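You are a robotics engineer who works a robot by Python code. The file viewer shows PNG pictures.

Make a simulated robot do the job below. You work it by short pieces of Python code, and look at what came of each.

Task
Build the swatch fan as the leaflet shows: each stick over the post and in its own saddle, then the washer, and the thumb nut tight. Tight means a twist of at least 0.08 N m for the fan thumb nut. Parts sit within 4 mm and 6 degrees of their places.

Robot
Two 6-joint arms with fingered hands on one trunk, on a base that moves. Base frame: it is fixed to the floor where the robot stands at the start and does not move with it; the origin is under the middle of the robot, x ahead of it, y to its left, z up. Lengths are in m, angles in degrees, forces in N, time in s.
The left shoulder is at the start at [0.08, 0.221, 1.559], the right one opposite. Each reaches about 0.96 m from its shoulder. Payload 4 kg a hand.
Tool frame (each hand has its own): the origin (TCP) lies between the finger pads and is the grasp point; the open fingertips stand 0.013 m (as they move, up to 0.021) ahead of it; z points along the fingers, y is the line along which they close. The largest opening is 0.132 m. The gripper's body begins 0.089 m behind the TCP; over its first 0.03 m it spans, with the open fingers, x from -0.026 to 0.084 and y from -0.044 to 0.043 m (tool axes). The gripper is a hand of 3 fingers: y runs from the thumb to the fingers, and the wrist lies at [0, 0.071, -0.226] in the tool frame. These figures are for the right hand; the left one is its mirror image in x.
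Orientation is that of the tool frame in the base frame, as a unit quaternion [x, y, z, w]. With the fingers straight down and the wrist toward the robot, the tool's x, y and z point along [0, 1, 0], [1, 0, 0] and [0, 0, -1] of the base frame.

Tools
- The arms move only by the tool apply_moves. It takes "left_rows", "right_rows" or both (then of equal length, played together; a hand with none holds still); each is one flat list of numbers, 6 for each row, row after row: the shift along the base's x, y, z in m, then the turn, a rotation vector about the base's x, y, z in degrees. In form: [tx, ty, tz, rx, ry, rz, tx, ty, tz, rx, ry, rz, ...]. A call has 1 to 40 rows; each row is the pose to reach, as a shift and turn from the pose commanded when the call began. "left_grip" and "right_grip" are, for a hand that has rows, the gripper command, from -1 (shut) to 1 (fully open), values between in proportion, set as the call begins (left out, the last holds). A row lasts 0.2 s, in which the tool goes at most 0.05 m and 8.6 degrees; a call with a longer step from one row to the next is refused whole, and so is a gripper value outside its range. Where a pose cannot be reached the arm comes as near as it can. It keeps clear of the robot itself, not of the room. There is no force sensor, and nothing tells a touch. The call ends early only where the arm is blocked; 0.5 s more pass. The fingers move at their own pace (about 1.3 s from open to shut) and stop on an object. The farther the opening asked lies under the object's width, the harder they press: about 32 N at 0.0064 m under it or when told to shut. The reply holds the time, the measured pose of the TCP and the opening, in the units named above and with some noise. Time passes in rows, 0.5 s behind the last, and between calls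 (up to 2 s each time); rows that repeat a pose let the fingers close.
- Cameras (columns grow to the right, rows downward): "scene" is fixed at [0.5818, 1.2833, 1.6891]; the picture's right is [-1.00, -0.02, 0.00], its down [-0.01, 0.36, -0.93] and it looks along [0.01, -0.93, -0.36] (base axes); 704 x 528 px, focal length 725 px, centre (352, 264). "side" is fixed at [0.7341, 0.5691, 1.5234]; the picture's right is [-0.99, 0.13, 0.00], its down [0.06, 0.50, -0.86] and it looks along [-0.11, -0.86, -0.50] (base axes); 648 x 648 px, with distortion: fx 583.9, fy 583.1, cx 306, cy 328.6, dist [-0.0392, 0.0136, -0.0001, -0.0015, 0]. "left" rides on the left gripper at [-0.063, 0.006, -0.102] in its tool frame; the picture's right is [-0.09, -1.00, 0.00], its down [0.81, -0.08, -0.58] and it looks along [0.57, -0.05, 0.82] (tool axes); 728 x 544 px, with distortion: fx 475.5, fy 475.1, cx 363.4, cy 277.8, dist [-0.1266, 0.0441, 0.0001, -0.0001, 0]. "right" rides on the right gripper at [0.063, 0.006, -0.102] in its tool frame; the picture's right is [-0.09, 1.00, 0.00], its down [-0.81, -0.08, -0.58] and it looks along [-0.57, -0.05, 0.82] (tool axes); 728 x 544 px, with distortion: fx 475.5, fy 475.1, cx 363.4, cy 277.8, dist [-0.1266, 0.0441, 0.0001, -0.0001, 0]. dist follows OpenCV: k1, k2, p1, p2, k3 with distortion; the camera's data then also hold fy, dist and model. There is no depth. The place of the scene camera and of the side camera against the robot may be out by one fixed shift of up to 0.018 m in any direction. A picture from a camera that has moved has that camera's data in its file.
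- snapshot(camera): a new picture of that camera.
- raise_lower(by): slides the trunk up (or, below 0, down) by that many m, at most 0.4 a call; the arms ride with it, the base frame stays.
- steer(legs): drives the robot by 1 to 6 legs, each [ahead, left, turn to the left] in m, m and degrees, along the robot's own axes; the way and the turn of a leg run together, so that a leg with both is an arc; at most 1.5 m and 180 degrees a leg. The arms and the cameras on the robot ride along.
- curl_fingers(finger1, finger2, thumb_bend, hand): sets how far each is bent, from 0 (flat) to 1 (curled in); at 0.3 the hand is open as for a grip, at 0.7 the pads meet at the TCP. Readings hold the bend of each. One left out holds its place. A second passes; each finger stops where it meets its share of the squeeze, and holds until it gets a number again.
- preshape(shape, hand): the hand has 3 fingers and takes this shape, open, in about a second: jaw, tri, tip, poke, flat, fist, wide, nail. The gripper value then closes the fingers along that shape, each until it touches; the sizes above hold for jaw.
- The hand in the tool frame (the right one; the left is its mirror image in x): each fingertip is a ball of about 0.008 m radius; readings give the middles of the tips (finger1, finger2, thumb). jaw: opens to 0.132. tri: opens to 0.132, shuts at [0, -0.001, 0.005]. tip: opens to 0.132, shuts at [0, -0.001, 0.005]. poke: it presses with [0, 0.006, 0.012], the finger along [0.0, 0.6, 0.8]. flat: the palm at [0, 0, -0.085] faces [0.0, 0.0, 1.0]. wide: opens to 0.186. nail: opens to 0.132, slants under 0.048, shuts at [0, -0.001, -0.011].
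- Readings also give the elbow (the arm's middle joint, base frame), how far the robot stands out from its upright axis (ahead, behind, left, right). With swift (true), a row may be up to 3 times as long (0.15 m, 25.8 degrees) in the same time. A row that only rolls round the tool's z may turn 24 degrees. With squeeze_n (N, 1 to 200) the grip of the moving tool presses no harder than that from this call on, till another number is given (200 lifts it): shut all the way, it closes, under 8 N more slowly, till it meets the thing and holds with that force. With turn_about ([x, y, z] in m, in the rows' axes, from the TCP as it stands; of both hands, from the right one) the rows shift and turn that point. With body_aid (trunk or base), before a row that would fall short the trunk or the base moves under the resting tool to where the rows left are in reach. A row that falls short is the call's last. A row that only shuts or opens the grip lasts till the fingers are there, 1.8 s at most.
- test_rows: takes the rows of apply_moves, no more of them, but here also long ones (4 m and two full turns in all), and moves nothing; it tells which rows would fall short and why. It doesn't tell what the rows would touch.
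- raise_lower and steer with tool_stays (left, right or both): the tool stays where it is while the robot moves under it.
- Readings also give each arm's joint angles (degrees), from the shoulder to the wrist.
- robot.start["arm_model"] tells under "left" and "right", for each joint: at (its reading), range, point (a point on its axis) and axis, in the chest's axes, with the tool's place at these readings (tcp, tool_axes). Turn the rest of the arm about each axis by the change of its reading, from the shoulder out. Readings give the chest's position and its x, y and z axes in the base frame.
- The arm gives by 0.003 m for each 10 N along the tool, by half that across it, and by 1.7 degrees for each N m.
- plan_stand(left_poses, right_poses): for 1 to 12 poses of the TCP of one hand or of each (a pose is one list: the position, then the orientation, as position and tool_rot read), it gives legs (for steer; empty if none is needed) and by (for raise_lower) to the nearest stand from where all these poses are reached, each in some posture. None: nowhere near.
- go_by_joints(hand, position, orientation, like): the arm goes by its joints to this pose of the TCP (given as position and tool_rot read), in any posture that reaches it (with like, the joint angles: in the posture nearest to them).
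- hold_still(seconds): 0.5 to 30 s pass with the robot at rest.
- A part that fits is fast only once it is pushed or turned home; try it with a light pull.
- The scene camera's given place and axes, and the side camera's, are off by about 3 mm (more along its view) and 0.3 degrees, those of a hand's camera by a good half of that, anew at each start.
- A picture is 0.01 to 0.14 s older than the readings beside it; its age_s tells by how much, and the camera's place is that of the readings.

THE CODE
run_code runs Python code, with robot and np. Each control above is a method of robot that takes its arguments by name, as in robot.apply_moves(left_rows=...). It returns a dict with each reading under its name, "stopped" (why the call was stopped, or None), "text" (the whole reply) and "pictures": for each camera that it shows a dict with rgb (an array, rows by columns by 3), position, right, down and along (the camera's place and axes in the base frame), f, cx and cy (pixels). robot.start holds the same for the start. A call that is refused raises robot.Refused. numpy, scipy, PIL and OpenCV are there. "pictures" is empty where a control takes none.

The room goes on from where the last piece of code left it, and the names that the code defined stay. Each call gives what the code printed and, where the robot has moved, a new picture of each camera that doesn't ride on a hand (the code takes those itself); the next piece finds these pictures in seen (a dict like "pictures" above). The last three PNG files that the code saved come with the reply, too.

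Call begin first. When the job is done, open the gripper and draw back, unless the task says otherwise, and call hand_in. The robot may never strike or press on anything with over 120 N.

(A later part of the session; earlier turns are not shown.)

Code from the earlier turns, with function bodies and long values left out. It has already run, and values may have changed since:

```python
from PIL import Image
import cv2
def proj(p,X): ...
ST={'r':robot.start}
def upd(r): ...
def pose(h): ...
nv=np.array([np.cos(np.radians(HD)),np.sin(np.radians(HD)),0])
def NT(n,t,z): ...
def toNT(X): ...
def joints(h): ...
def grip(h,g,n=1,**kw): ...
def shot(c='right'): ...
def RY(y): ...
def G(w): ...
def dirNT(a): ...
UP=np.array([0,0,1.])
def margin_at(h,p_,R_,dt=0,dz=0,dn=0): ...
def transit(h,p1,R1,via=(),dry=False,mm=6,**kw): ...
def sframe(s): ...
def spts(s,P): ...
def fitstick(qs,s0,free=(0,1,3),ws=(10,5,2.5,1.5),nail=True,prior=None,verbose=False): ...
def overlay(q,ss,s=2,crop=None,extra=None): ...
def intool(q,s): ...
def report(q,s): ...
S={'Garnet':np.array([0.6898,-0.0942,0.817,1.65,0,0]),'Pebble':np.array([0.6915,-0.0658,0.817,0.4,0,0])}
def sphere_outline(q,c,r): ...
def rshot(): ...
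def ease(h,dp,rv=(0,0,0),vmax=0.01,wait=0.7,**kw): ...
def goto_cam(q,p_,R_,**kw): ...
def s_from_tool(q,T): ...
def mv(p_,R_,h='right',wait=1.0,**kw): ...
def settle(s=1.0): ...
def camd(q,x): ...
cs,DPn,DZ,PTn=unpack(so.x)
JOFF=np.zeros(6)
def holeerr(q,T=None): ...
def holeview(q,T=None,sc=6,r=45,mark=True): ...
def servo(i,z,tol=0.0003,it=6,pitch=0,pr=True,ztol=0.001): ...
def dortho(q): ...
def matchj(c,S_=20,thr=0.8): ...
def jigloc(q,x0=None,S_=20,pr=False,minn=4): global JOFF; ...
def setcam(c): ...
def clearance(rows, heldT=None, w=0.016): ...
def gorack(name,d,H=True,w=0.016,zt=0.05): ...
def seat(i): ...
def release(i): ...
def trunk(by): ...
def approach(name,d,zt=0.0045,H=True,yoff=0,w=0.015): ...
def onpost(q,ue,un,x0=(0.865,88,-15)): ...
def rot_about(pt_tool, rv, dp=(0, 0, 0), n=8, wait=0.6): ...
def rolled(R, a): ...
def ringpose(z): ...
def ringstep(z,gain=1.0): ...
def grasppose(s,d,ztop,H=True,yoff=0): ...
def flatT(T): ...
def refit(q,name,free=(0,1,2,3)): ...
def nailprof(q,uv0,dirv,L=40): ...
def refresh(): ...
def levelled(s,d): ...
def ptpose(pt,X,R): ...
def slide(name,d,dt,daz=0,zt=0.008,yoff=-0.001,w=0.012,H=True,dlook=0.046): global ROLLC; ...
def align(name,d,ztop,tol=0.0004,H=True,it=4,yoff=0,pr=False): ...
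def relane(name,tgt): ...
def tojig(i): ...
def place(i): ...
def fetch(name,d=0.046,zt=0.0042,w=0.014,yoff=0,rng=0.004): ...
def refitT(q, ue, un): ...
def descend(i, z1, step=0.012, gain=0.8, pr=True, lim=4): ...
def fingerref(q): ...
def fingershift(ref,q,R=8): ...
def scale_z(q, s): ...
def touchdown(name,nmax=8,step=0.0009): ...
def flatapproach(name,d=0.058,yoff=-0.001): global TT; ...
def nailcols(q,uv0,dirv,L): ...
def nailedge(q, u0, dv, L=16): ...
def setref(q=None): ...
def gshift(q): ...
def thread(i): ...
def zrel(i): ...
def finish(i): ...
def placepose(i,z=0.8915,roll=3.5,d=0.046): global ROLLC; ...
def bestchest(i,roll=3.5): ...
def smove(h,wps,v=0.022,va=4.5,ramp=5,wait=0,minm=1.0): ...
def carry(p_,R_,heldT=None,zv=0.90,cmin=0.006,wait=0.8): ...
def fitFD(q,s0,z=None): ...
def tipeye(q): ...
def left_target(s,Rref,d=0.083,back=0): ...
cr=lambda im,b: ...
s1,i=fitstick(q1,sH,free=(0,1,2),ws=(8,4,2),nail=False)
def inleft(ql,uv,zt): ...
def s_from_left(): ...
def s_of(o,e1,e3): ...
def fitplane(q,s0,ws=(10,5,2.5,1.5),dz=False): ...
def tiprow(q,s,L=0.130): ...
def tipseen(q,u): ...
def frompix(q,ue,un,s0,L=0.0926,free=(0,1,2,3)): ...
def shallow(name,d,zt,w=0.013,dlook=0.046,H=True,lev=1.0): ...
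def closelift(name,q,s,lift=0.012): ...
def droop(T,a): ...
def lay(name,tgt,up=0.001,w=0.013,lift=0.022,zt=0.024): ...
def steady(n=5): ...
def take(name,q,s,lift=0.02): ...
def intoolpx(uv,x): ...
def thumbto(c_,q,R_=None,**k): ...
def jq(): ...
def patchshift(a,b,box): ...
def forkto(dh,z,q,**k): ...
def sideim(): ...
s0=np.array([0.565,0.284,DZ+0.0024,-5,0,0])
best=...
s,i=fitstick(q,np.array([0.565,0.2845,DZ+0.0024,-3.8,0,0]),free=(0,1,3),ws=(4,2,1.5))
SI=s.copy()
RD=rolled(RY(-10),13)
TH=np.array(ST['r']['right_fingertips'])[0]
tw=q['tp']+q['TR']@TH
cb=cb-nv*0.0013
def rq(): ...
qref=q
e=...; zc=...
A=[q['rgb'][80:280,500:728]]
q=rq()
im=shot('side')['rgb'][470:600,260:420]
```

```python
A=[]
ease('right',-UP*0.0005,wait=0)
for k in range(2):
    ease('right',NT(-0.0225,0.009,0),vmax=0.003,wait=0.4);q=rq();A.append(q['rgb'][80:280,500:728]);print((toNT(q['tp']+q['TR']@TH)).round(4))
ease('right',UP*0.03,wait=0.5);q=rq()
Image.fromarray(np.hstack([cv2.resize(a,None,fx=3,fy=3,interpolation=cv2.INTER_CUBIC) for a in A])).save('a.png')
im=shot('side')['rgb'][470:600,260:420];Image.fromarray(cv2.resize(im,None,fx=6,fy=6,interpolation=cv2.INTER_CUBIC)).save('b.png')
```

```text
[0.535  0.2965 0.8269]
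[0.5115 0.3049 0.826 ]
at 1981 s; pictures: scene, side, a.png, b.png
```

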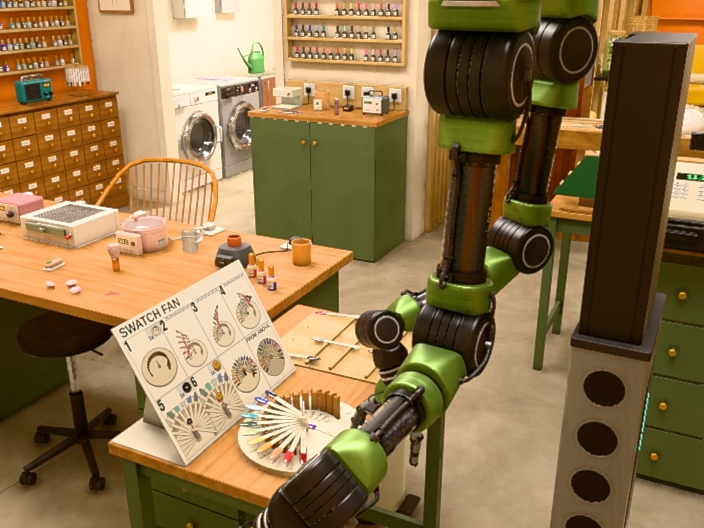

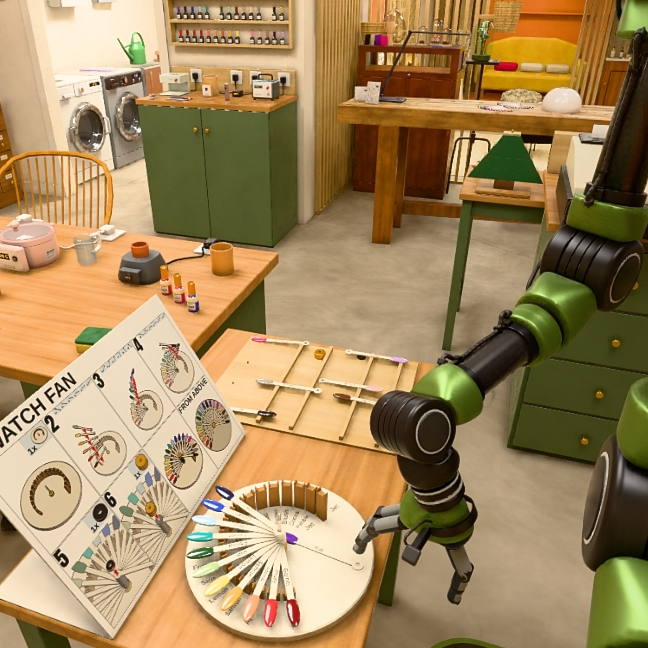

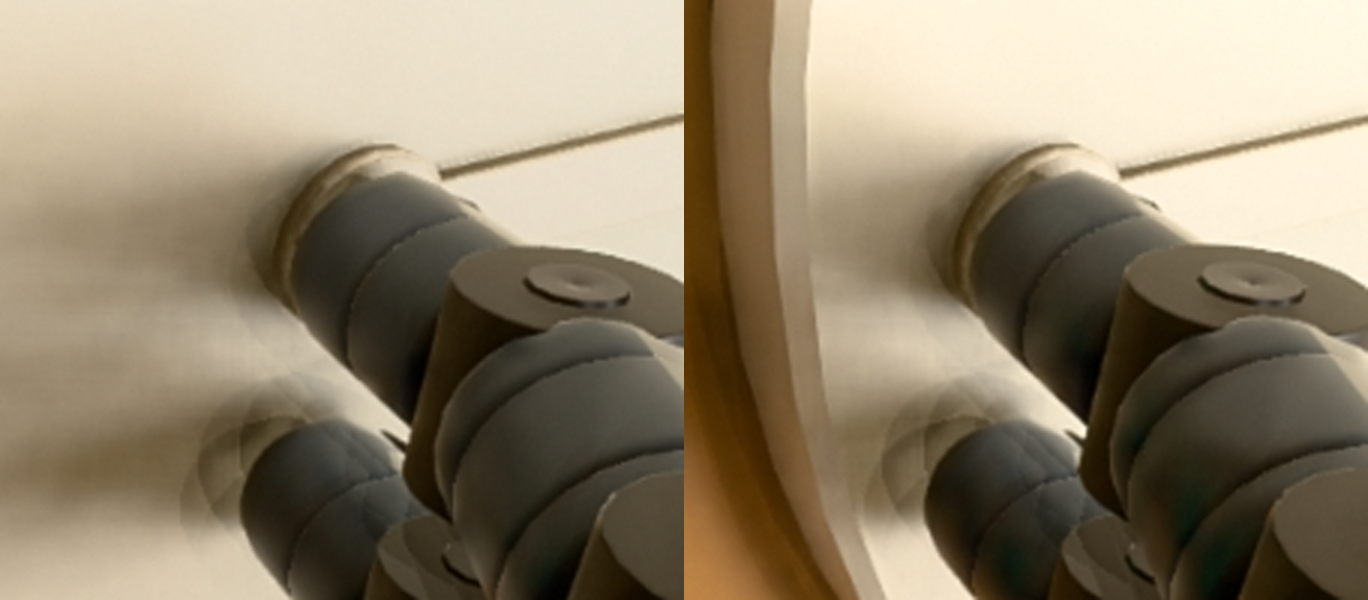

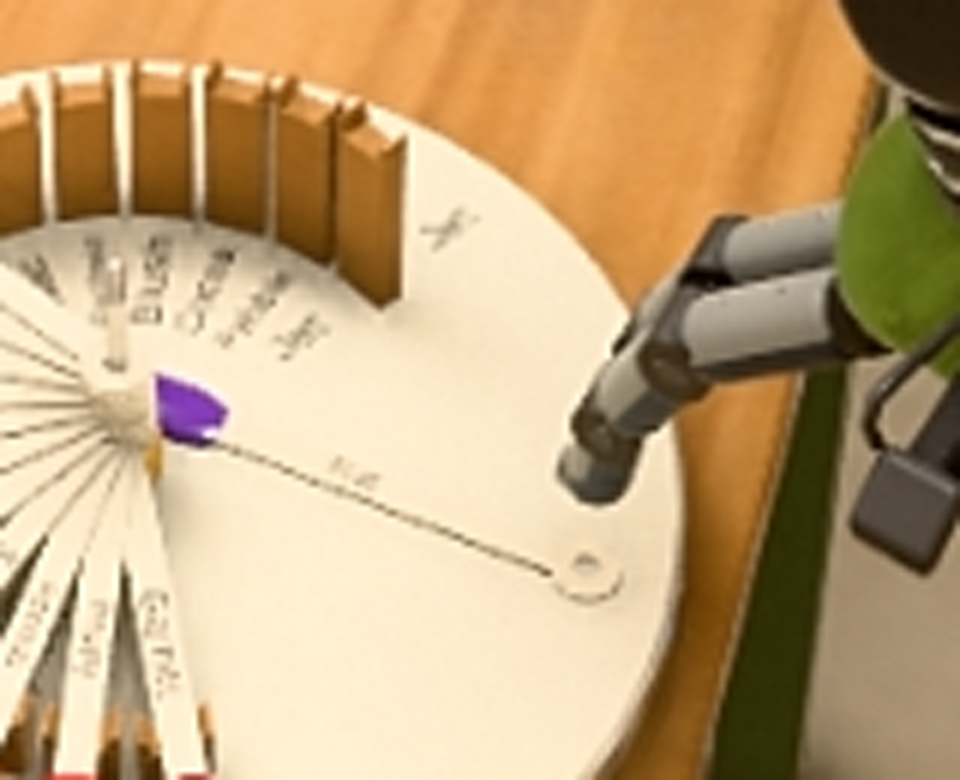

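```python
ease('right',UP*0.06+nv*0.02,vmax=0.02,wait=0)
upd(robot.preshape(shape='nail',hand='right'));grip('right',G(0.013),n=6,squeeze_n=20);settle(0.5);print((np.array(ST['r']['right_fingertips'])*1000).round(1).tolist())
ROLLC=0
S['Iris']=np.array([0.514,0.304,DZ+0.0024,-10,0,0])
p_,R_=grasppose(S['Iris'],0.046,0.085);print(margin_at('right',p_,R_)[0],margin_at('right',*grasppose(S['Iris'],0.052,-0.002))[0])
carry(p_,R_,zv=0.915,wait=0.3)
goto_cam(rshot(),*grasppose(S['Iris'],0.044,0.04),vmax=0.015);q=rshot()
Image.fromarray(overlay(q,[S['Iris']],s=1.8)).save('a.png')
```

```text
[[11.9, 13.5, -11.2], [-11.8, 13.7, -11.2], [0.0, -14.9, -12.1]]
0.258291516111683 13.512688650724385
Traceback (most recent call last):
  File "code266", line 6, in <module>
    carry(p_,R_,zv=0.915,wait=0.3)
    ~~~~~^^^^^^^^^^^^^^^^^^^^^^^^^
  File "code204", line 19, in carry
    if heldT is None: return _carry_fast(p_,R_,heldT,zv,cmin,wait)
                             ~~~~~~~~~~~^^^^^^^^^^^^^^^^^^^^^^^^^^
  File "code147", line 14, in carry
    else: raise RuntimeError('no clear path %s'%(why,))
          ^^^^^^^^^^^^^^^^^^^^^^^^^^^^^^^^^^^^^^^^^^^^^
RuntimeError: no clear path [(0.915, (0.0051, 20), np.float64(0.3)), (0.925, (0.0083, 28), np.float64(0.3)), (0.935, (0.0096, 29), np.float64(0.3)), (0.9550000000000001, (0.0119, 31), np.float64(0.3)), (0.9750000000000001, (0.0135, 33), np.float64(0.3)), (0.995, (0.0162, 33), np.float64(-0.2))]
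at 1989 s; pictures: scene, side
```

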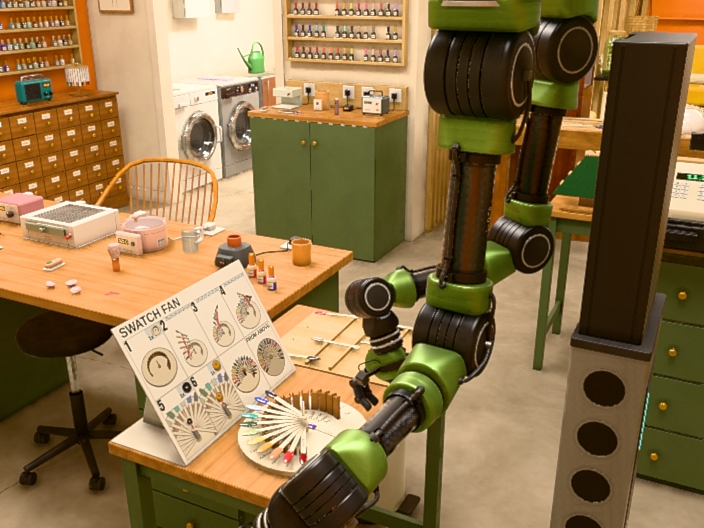

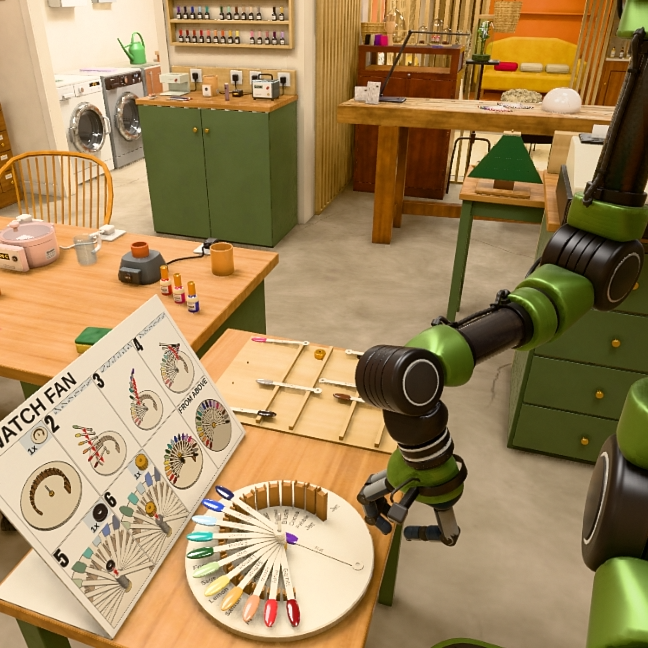

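```python
print(toNT(pose('right')[0]))
p_,R_=grasppose(S['Iris'],0.044,0.04);pa=NT(0.49,0.305,0.868)
print(transit('right',pa,R_,dry=True))
mv(pa,R_,wait=0.2);smove('right',[(p_,R_)],wait=0.6);q=rshot()
Image.fromarray(overlay(q,[S['Iris']],s=1.8)).save('a.png')
```

```text
[0.4644 0.305  0.9038]
turn 90 tilt 12.0 margin 2.352396676119298
2.352396676119298
at 1995 s; pictures: scene, side, a.png
```

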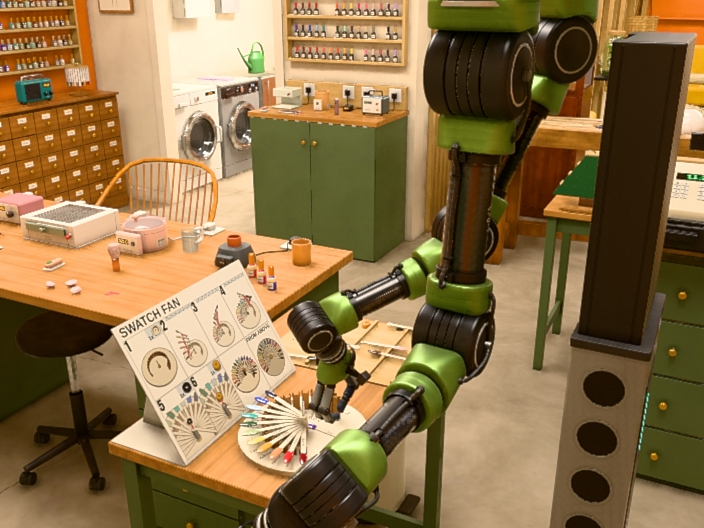

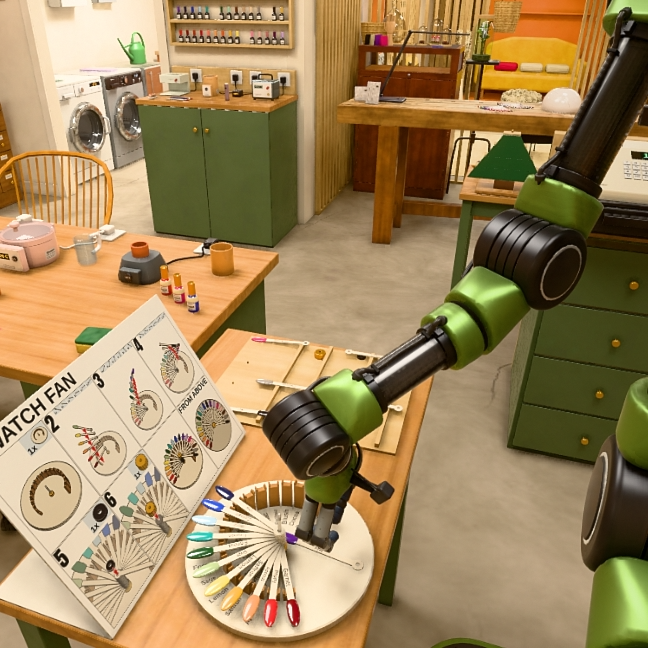

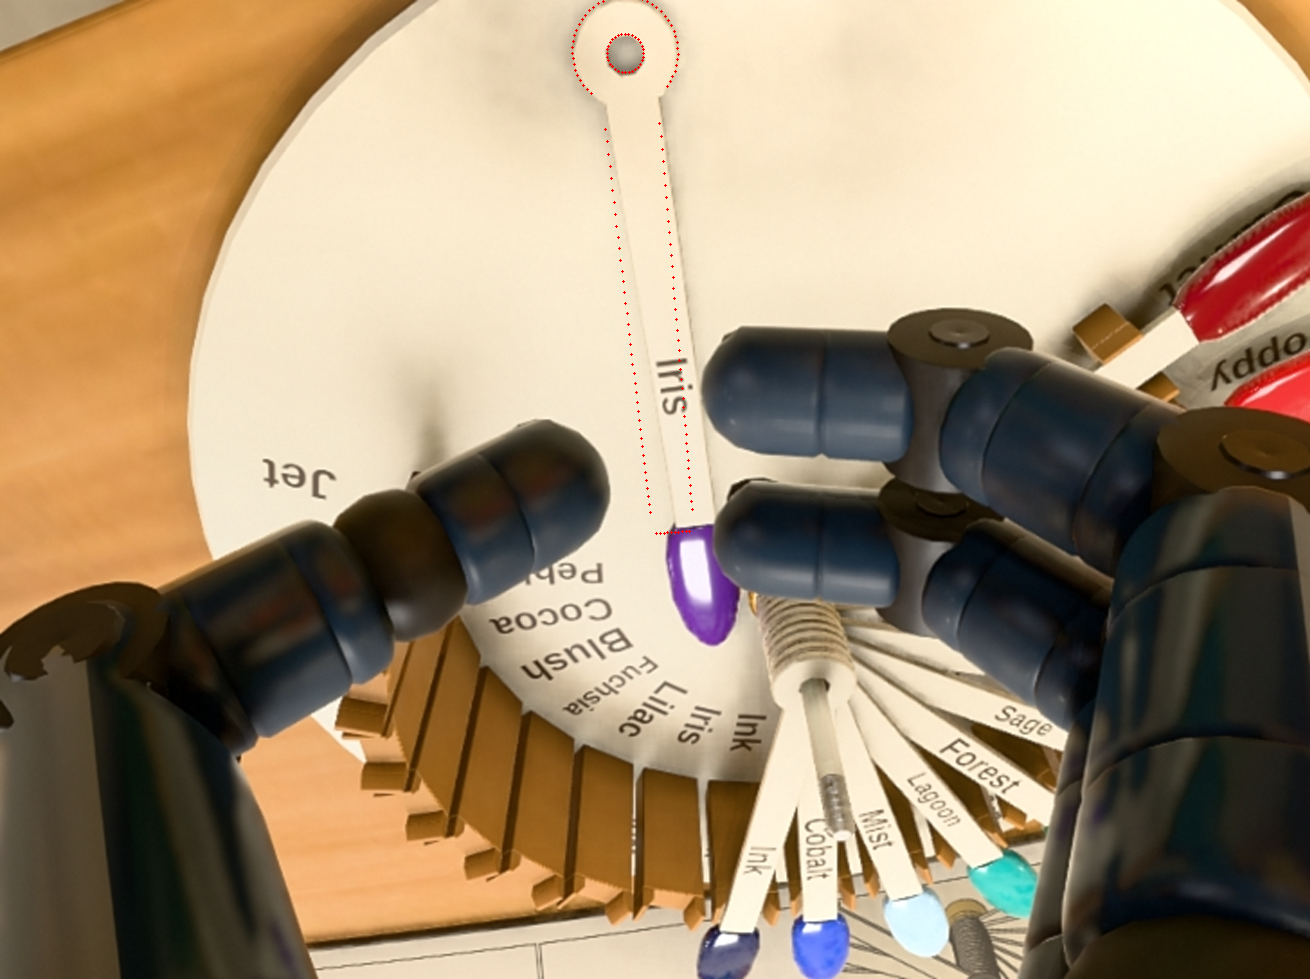

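```python
s=frompix(q,(625/1.8,54/1.8),(693/1.8,526/1.8),S['Iris']);print(s)
s,i=fitstick(q,s,free=(0,1,2,3),ws=(3,1.5));print(s,i);S['Iris']=s
goto_cam(q,*grasppose(s,0.046,0.010));q=rshot();s,i=fitstick(q,s,free=(0,1,3),ws=(8,4));s,i=fitstick(q,s,free=(0,1,2,3),ws=(3,1.5));report(q,s);print(s,i);S['Iris']=s
assert abs(s[2]-0.8200)<0.003
goto_cam(q,*grasppose(s,0.055,0.0022,True,-0.0005));q=rshot();s1,i=fitstick(q,s,free=(0,1,3),ws=(8,4,2));report(q,s1);print(i)
TT=intool(q,s1);TT=(TT[0]-[0,0,0.003],TT[1],TT[2])
q=touchdown('Iris',nmax=9)
Image.fromarray(overlay(q,[s_from_tool(q,TT)],s=1.5)).save('a.png')
```

```text
[ 0.5144  0.3039  0.8189 -7.2692  0.      0.    ]
[ 0.515   0.3035  0.8134 -6.7277  0.      0.    ] {'n': [35, 32, 77, 0], 'med': [-0.19, 0.98, 0.27, None], 'mad': 0.41}
hole in tool mm [45.9 -0.7  8. ] mid y,z [-0.38  8.18] yaw 0.38 pitch -0.19
[ 0.5145  0.3023  0.8142 -6.6944  0.      0.    ] {'n': [30, 25, 78, 0], 'med': [-0.57, 0.86, 0.3, None], 'mad': 0.48}
Traceback (most recent call last):
  File "code268", line 4, in <module>
    assert abs(s[2]-0.8200)<0.003
           ^^^^^^^^^^^^^^^^^^^^^^
AssertionError
at 1998 s; pictures: scene, side
```

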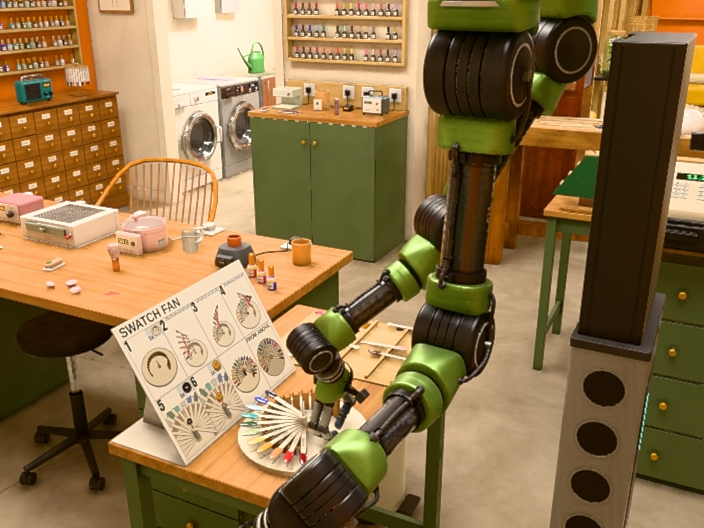

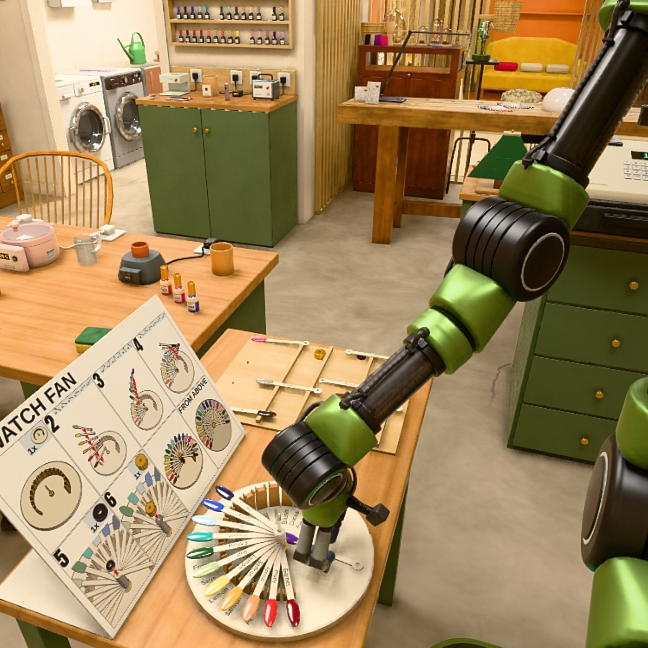

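```python
q=rshot();print(toNT(q['tp']));s=S['Iris'].copy();s[2]=0.8195
Image.fromarray(overlay(q,[s],s=2.2,crop=(180,0,560,470))).save('a.png')
```

```text
[0.5602 0.2974 0.8223]
at 1998 s; pictures: a.png
```

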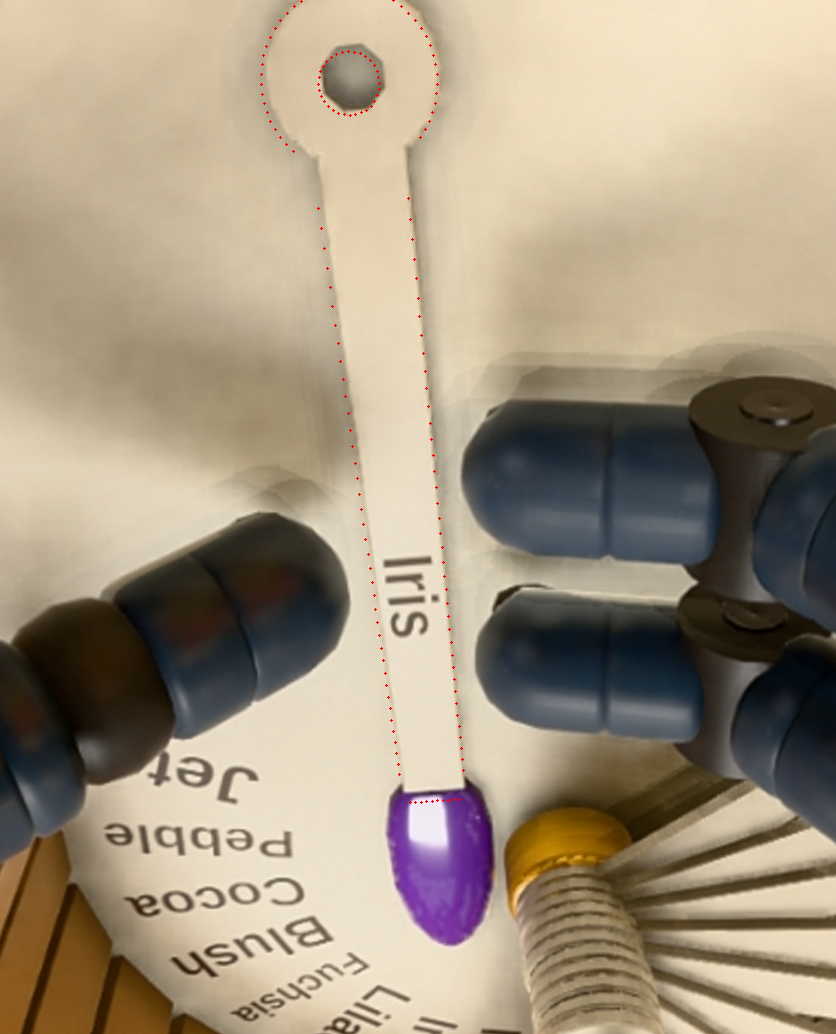

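```python
s=frompix(q,(180+353/2.2-0.27,77/2.2-0.27),(180+433/2.2-0.27,790.5/2.2-0.27),s);print(s);report(q,s);S['Iris']=s
goto_cam(q,*grasppose(s,0.055,0.0022,True,-0.0005));q=rshot();report(q,s)
TT=intool(q,s);TT=(TT[0]-[0,0,0.003],TT[1],TT[2])
q=touchdown(None,nmax=8)
ease('right',(0,0,-0.001),wait=0.3);q0=rshot();print(toNT(q0['tp']))
grip('right',-1,squeeze_n=4);settle(1.5)
q1=rshot();print((np.array(ST['r']['right_fingertips'])*1000).round(1).tolist())
ease('right',(0,0,0.006),wait=1.0)
q=rshot();print((np.array(ST['r']['right_fingertips'])*1000).round(1).tolist())
Image.fromarray(np.hstack([overlay(x,[],s=1.8,crop=(250,0,510,460)) for x in(q0,q1,q)])).save('a.png')
```

```text
[ 0.5143  0.3027  0.8178 -6.9931  0.      0.    ]
hole in tool mm [46.2 -0.3  4.4] mid y,z [-0.27  4.52] yaw 0.08 pitch -0.19
hole in tool mm [55.7 -0.4  3.4] mid y,z [-0.2   3.62] yaw 0.18 pitch -0.2
   0 tcp z 0.8196 [[0.01, 0.01], [0.0, 0.1], [-0.01, -0.01]] nail row None
   1 tcp z 0.8188 [[0.2, 0.07], [0.2, 0.31], [0.09, 0.08]] nail row None
   2 tcp z 0.8178 [[0.18, 0.02], [0.26, 0.49], [-0.01, -0.09]] nail row None
   3 tcp z 0.8167 [[-0.04, 0.02], [0.12, 0.88], [-0.03, -0.05]] nail row None
[0.57   0.2973 0.8157]
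[[12.2, 2.7, -12.8], [-12.1, 4.1, -11.9], [0.8, -3.7, -12.5]]
[[12.2, 2.7, -12.8], [-12.1, 4.1, -11.9], [0.8, -3.7, -12.5]]
at 2012 s; pictures: scene, side, a.png
```

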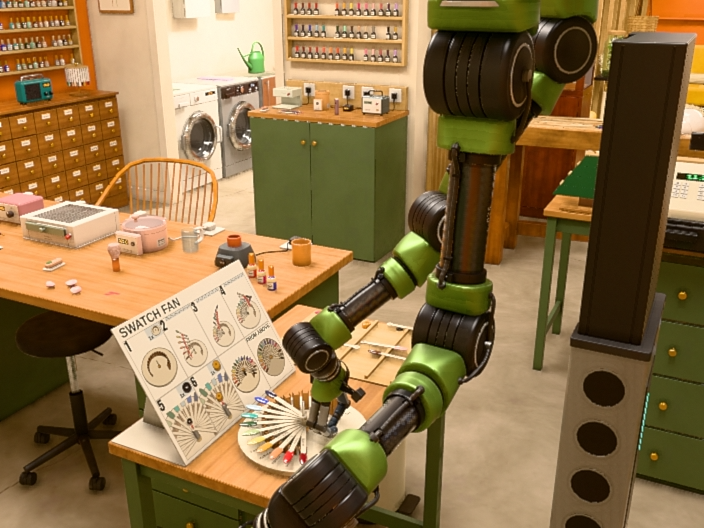

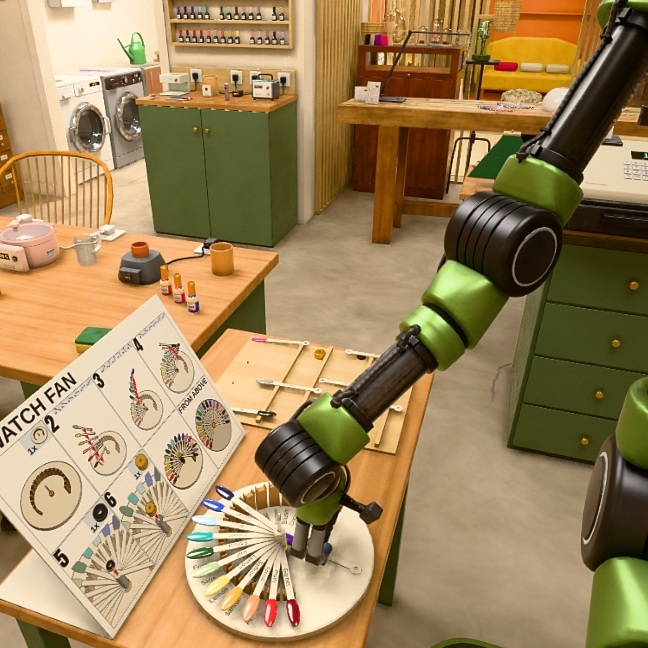

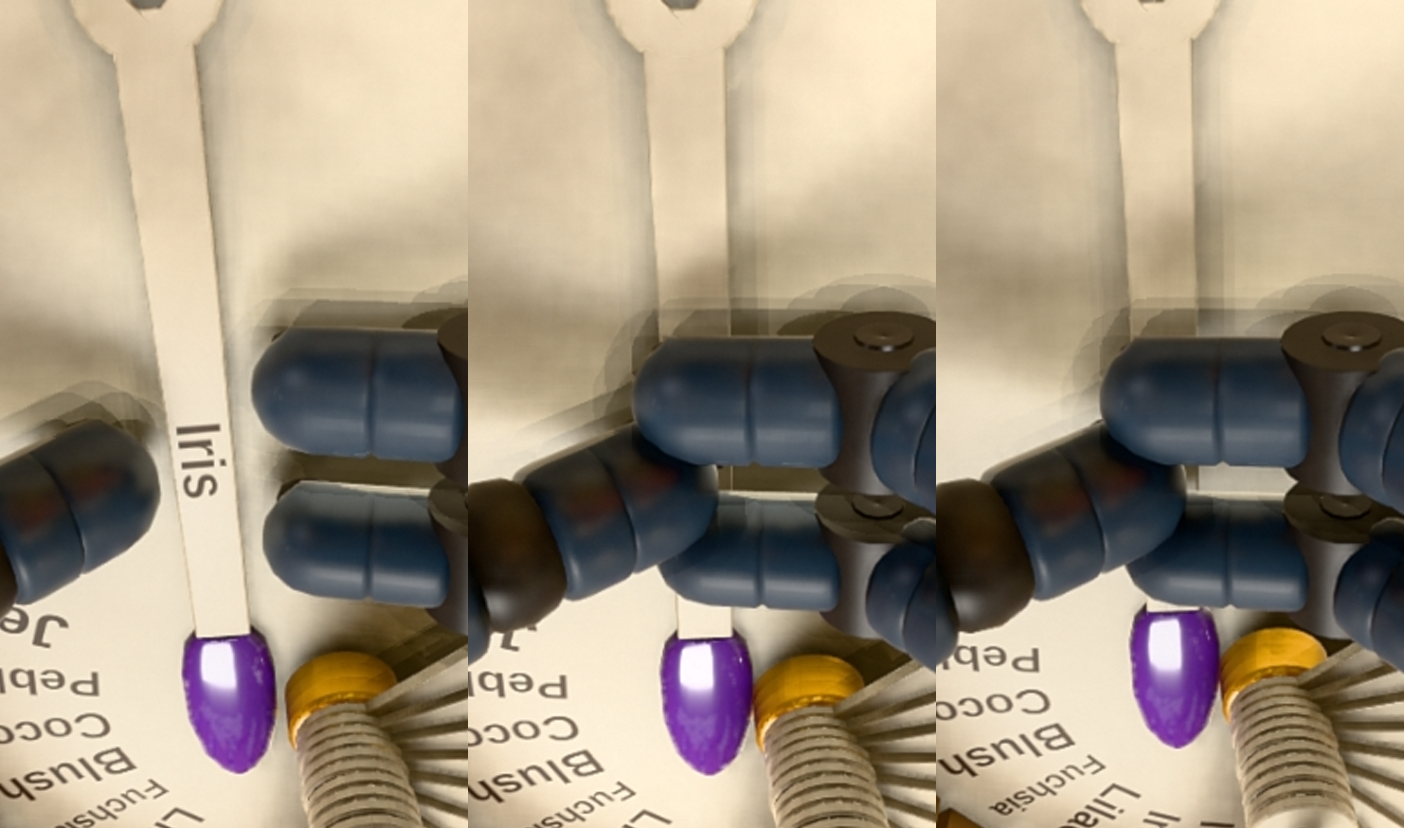

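```python
grip('right',G(0.0145),n=5,squeeze_n=10);settle(0.5)
ease('right',pose('right')[1].apply([0.009,0.002,0]),wait=0.6);q=rshot();print(toNT(q['tp']))
def holepix(q,u0,r=22):
    x0,y0=int(u0[0])-r,max(0,int(u0[1])-r);g=q['rgb'][y0:int(u0[1])+r,x0:x0+2*r].astype(float)[...,0];m=g<(np.percentile(g,85)+np.percentile(g,10))/2
    n,l,st,c=cv2.connectedComponentsWithStats(m.astype(np.uint8));j=1+np.argmax(st[1:,4]);return c[j]+[x0,y0]
def basepix(q,u0):
    x0,y0=int(u0[0])-25,int(u0[1])-25;im=q['rgb'][y0:y0+45,x0:x0+50].astype(float);g=im[...,1]
    row=g[8];cols=np.nonzero(np.abs(im[32:44,:,2]-im[32:44,:,1]).mean(0)>25)[0];xc=(cols.min()+cols.max())/2
    p=g[:,int(xc)-6:int(xc)+7].mean(1);k=np.argmin(np.diff(p));w=-np.diff(p)[k-1:k+2];return np.array([x0+xc-0.8,y0+k+0.5+(w[2]-w[0])/w.sum()])
s=S['Iris'].copy();u=proj(q,spts(s,np.array([[0,0],[0.0926,0]])))
ue=holepix(q,u[0]+[14,0],26);un=basepix(q,u[1]);print(u,ue,un)
s=frompix(q,ue,un,s);print(s);report(q,s)
Image.fromarray(overlay(q,[s],s=2.2,crop=(180,0,560,470))).save('a.png')
```

```text
[0.5616 0.2998 0.8225]
[[326.935   30.1259]
 [368.1066 356.7337]] [358.7679  34.1352] [373.7   360.887]
[ 0.5164  0.3089  0.8186 -9.9489  0.      0.    ]
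hole in tool mm [46.   3.5  3.8] mid y,z [1.19 3.89] yaw -2.84 pitch -0.16
at 2018 s; pictures: scene, side, a.png
```

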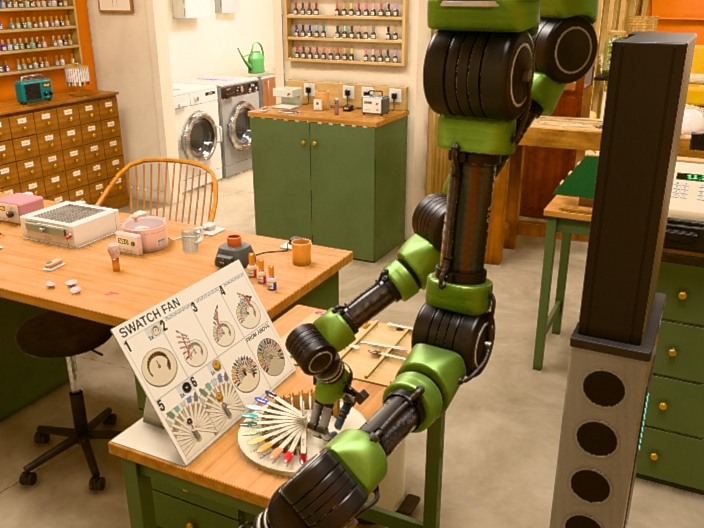

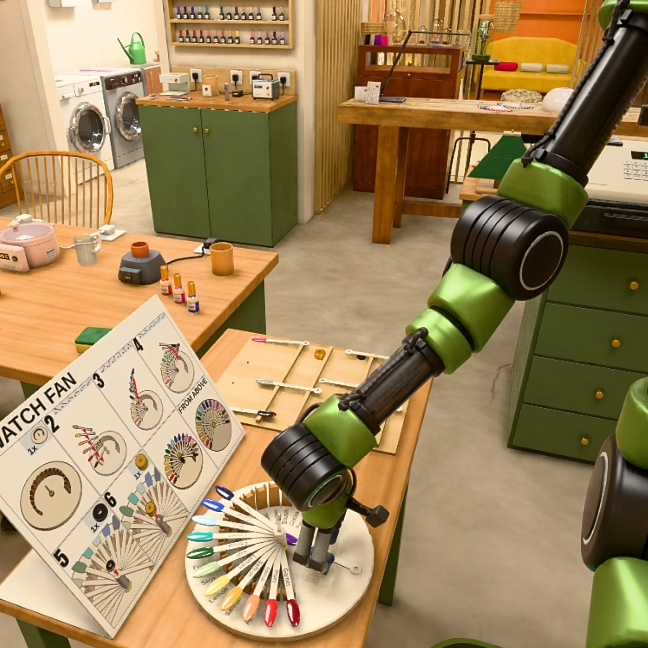

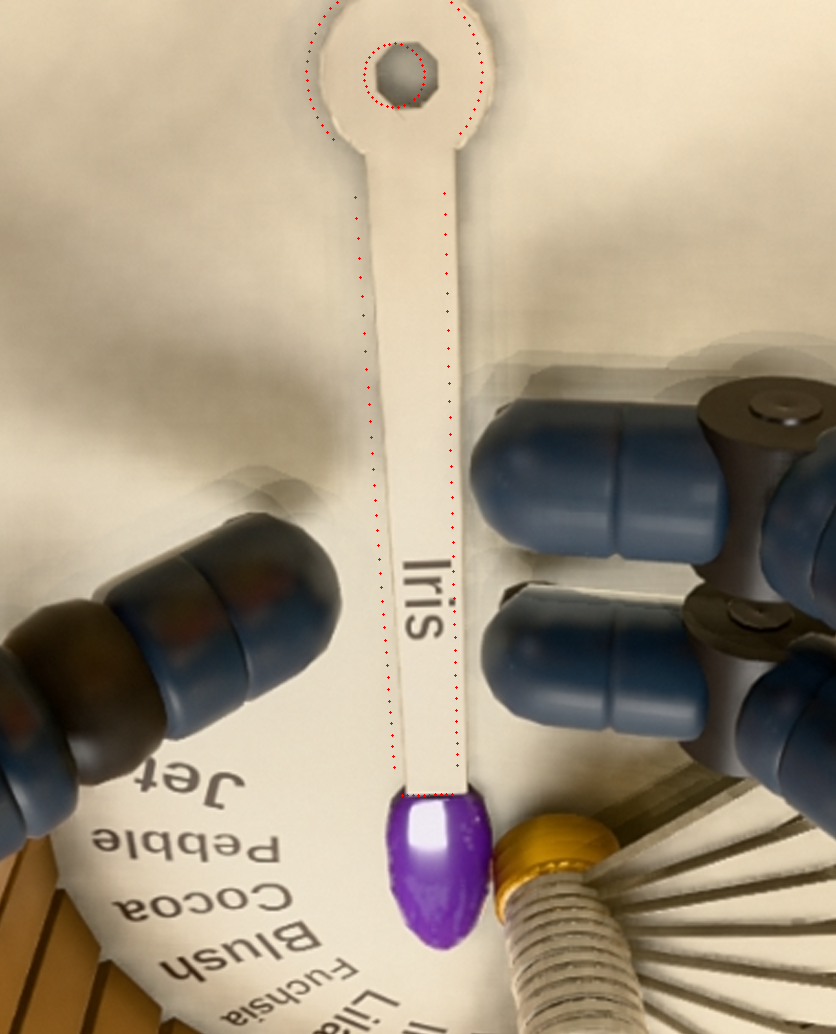

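```python
s=frompix(q,(364.7,33.8),(378.4,360.9),s);print(s);S['Iris']=s
goto_cam(q,*grasppose(s,0.054,0.0005,True,0.0005));q=rshot();report(q,s);ref=fingerref(q)
u=proj(q,spts(s,np.array([[0.0926,0]])))[0]
for k in range(7):
    b=basepix(q,u);print(k,'tcp %.4f'%q['tp'][2],b.round(2),fingershift(ref,q).round(2).tolist(),(q['tips'][:,2]*1000).round(1));u=b
    if k==6 or q['tp'][2]<s[2]-0.0044: break
    ease('right',(0,0,-0.001),wait=0.4);q=rshot()
Image.fromarray(overlay(q,[],s=1.5)).save('a.png')
```

```text
[ 0.5166  0.3101  0.8187 -9.7937  0.      0.    ]
hole in tool mm [53.   0.8 -1.9] mid y,z [ 0.66 -1.75] yaw -0.16 pitch -0.15
0 tcp 0.8169 [376.2  351.65] [[-0.0, -0.0], [-0.01, 0.01], [-0.02, -0.01]] [-11.  -10.  -11.8]
1 tcp 0.8180 [377.7  354.47] [[0.0, -0.1], [0.05, 0.17], [-0.17, -0.15]] [-11.  -10.  -11.8]
2 tcp 0.8161 [376.2  356.62] [[-0.14, -0.07], [-0.11, 0.28], [-0.14, -0.05]] [-11.  -10.  -11.8]
3 tcp 0.8161 [376.2  356.75] [[-0.02, -0.06], [0.06, 0.29], [-0.15, -0.11]] [-11.  -10.  -11.8]
4 tcp 0.8152 [376.7 357.8] [[-0.02, -0.05], [0.08, 0.38], [0.41, 0.43]] [-11.  -10.  -11.8]
5 tcp 0.8149 [376.7  358.82] [[-0.03, -0.06], [0.09, 0.39], [-0.71, 0.82]] [-11.  -10.  -11.8]
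6 tcp 0.8138 [376.2  357.61] [[-0.04, -0.07], [0.05, 0.37], [-0.12, -0.31]] [-11.  -10.  -11.8]
at 2028 s; pictures: scene, side, a.png
```

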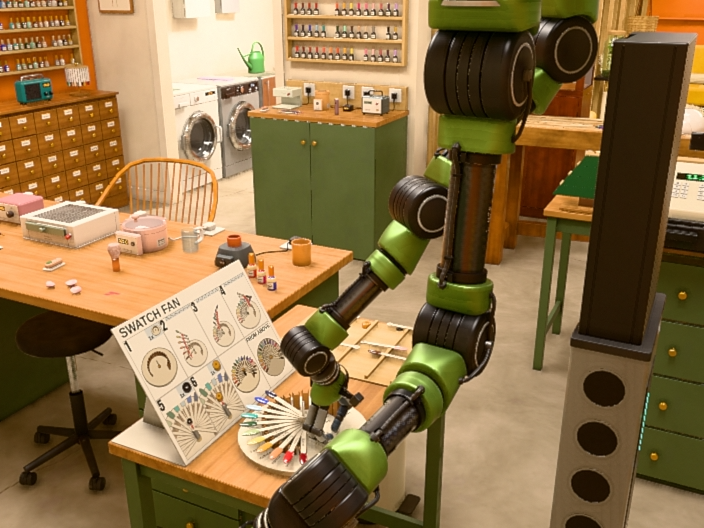

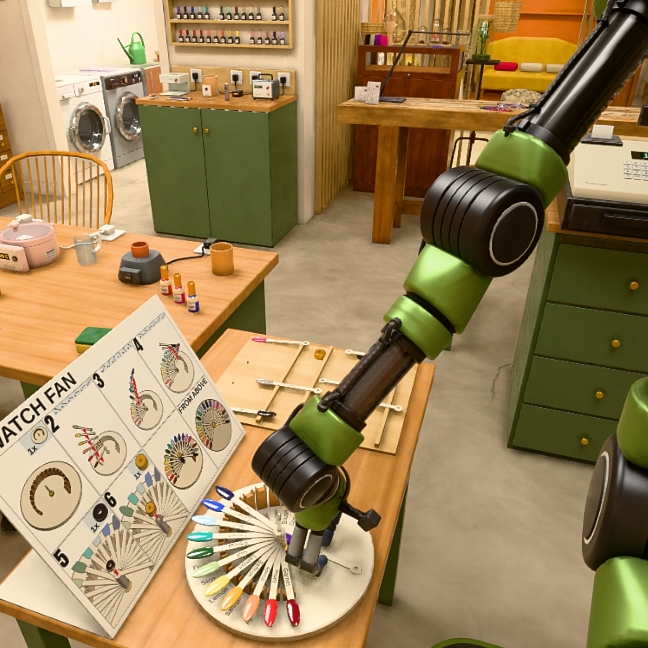

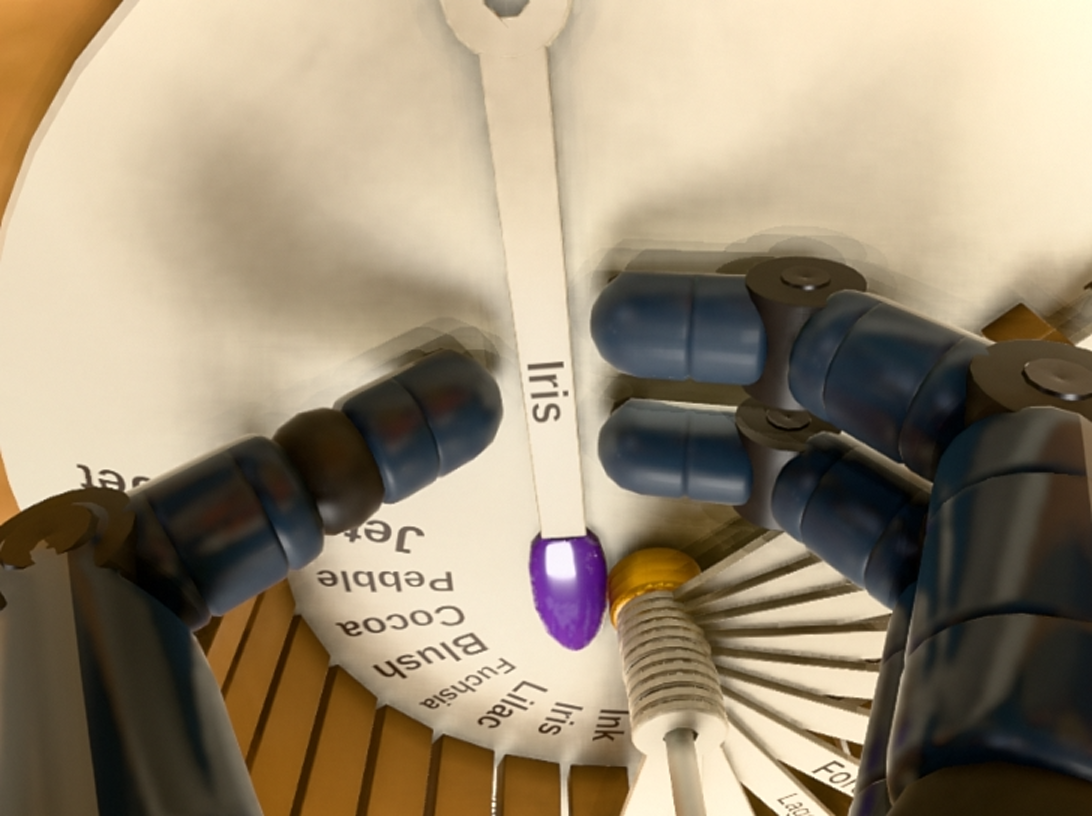

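```python
print(joints('right'))
ease('right',(0,0,0.0013),wait=0.4);q0=rshot();print(basepix(q0,u))
grip('right',-1,squeeze_n=4);settle(1.5)
q1=rshot();print((np.array(ST['r']['right_fingertips'])*1000).round(1).tolist(),basepix(q1,u))
ease('right',pose('right')[1].apply([0.001,-0.001,0])+UP*0.006,wait=1.0)
q=rshot();print((np.array(ST['r']['right_fingertips'])*1000).round(1).tolist(),basepix(q,u))
Image.fromarray(np.hstack([overlay(x,[],s=1.8,crop=(250,0,510,460)) for x in(q0,q1,q)])).save('a.png')
```

```text
[-48.8  37.6   0.   11.8 -19.8 -85.  -23.5]
[375.7    356.7242]
[[12.2, 2.9, -11.7], [-12.4, 3.5, -12.0], [-0.4, -4.2, -13.2]] [362.7    362.4536]
[[12.2, 2.9, -11.7], [-12.4, 3.5, -12.0], [-0.4, -4.2, -13.2]] [363.2    362.4805]
at 2034 s; pictures: scene, side, a.png
```

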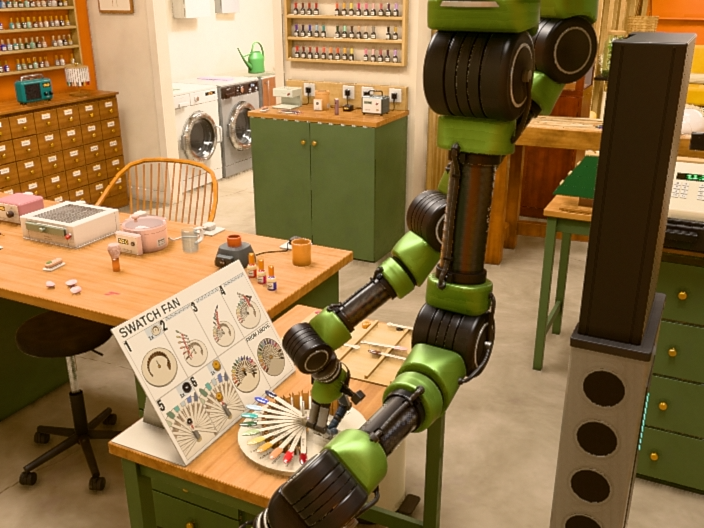

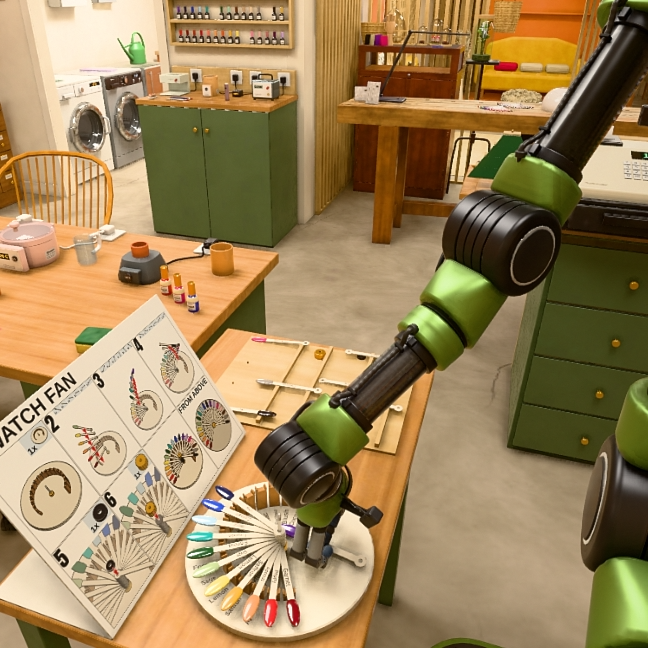

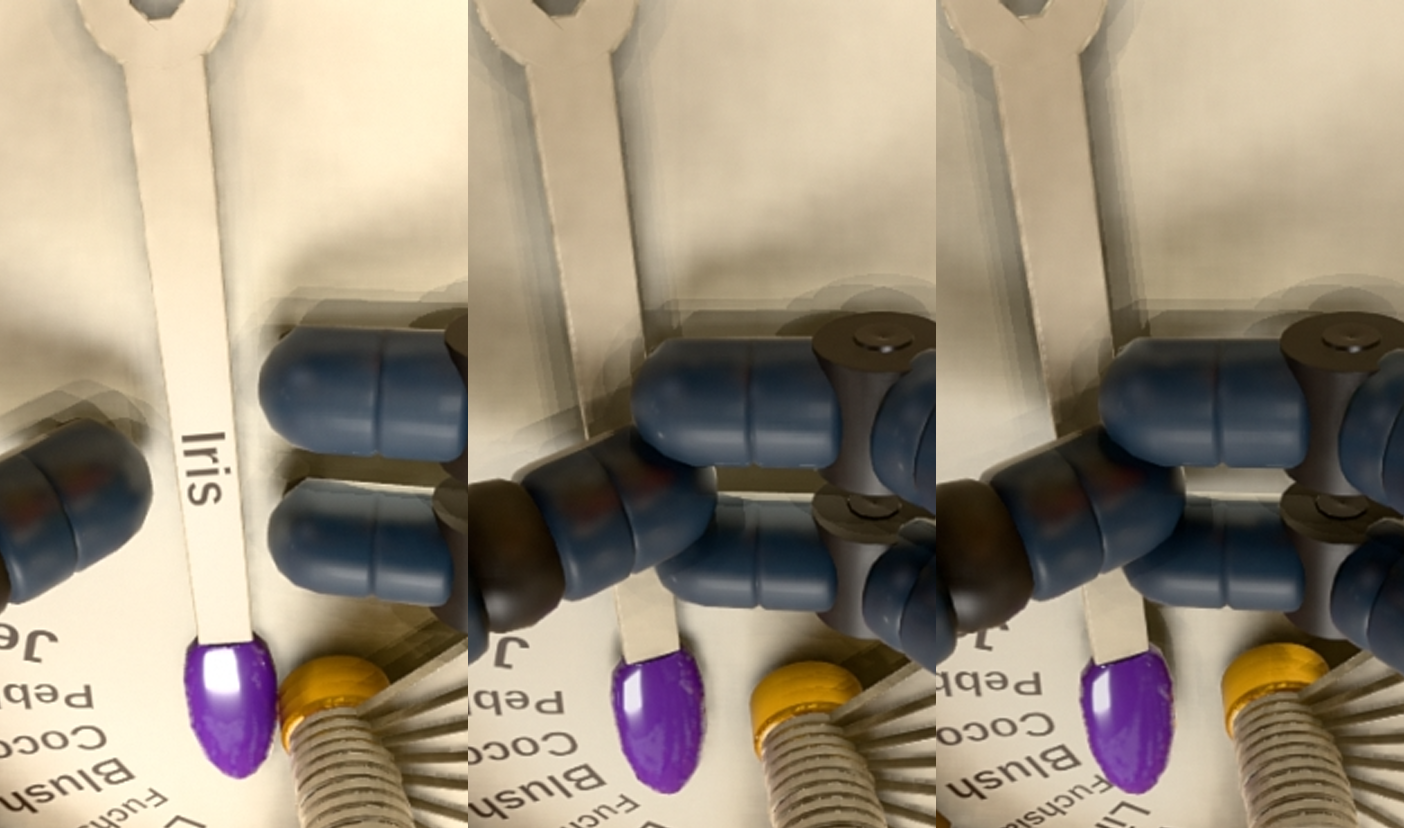

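```python
ease('right',-UP*0.0035,wait=0.3);grip('right',G(0.016),n=5,squeeze_n=6);settle(0.5)
ease('right',pose('right')[1].apply([0.009,-0.002,0])+UP*0.008,wait=0.3);trunk(-0.025)
q=rshot();print(toNT(q['tp']));Image.fromarray(overlay(q,[],s=2.2,crop=(180,0,560,470))).save('a.png')
```

```text
chest [0.1767 0.2214 1.5417] [0.5587 0.299  0.824 ] [ -49.6   22.5    0.    46.5  -19.8 -103.4  -29.4]
[0.559  0.3002 0.8263]
at 2041 s; pictures: scene, side, a.png
```

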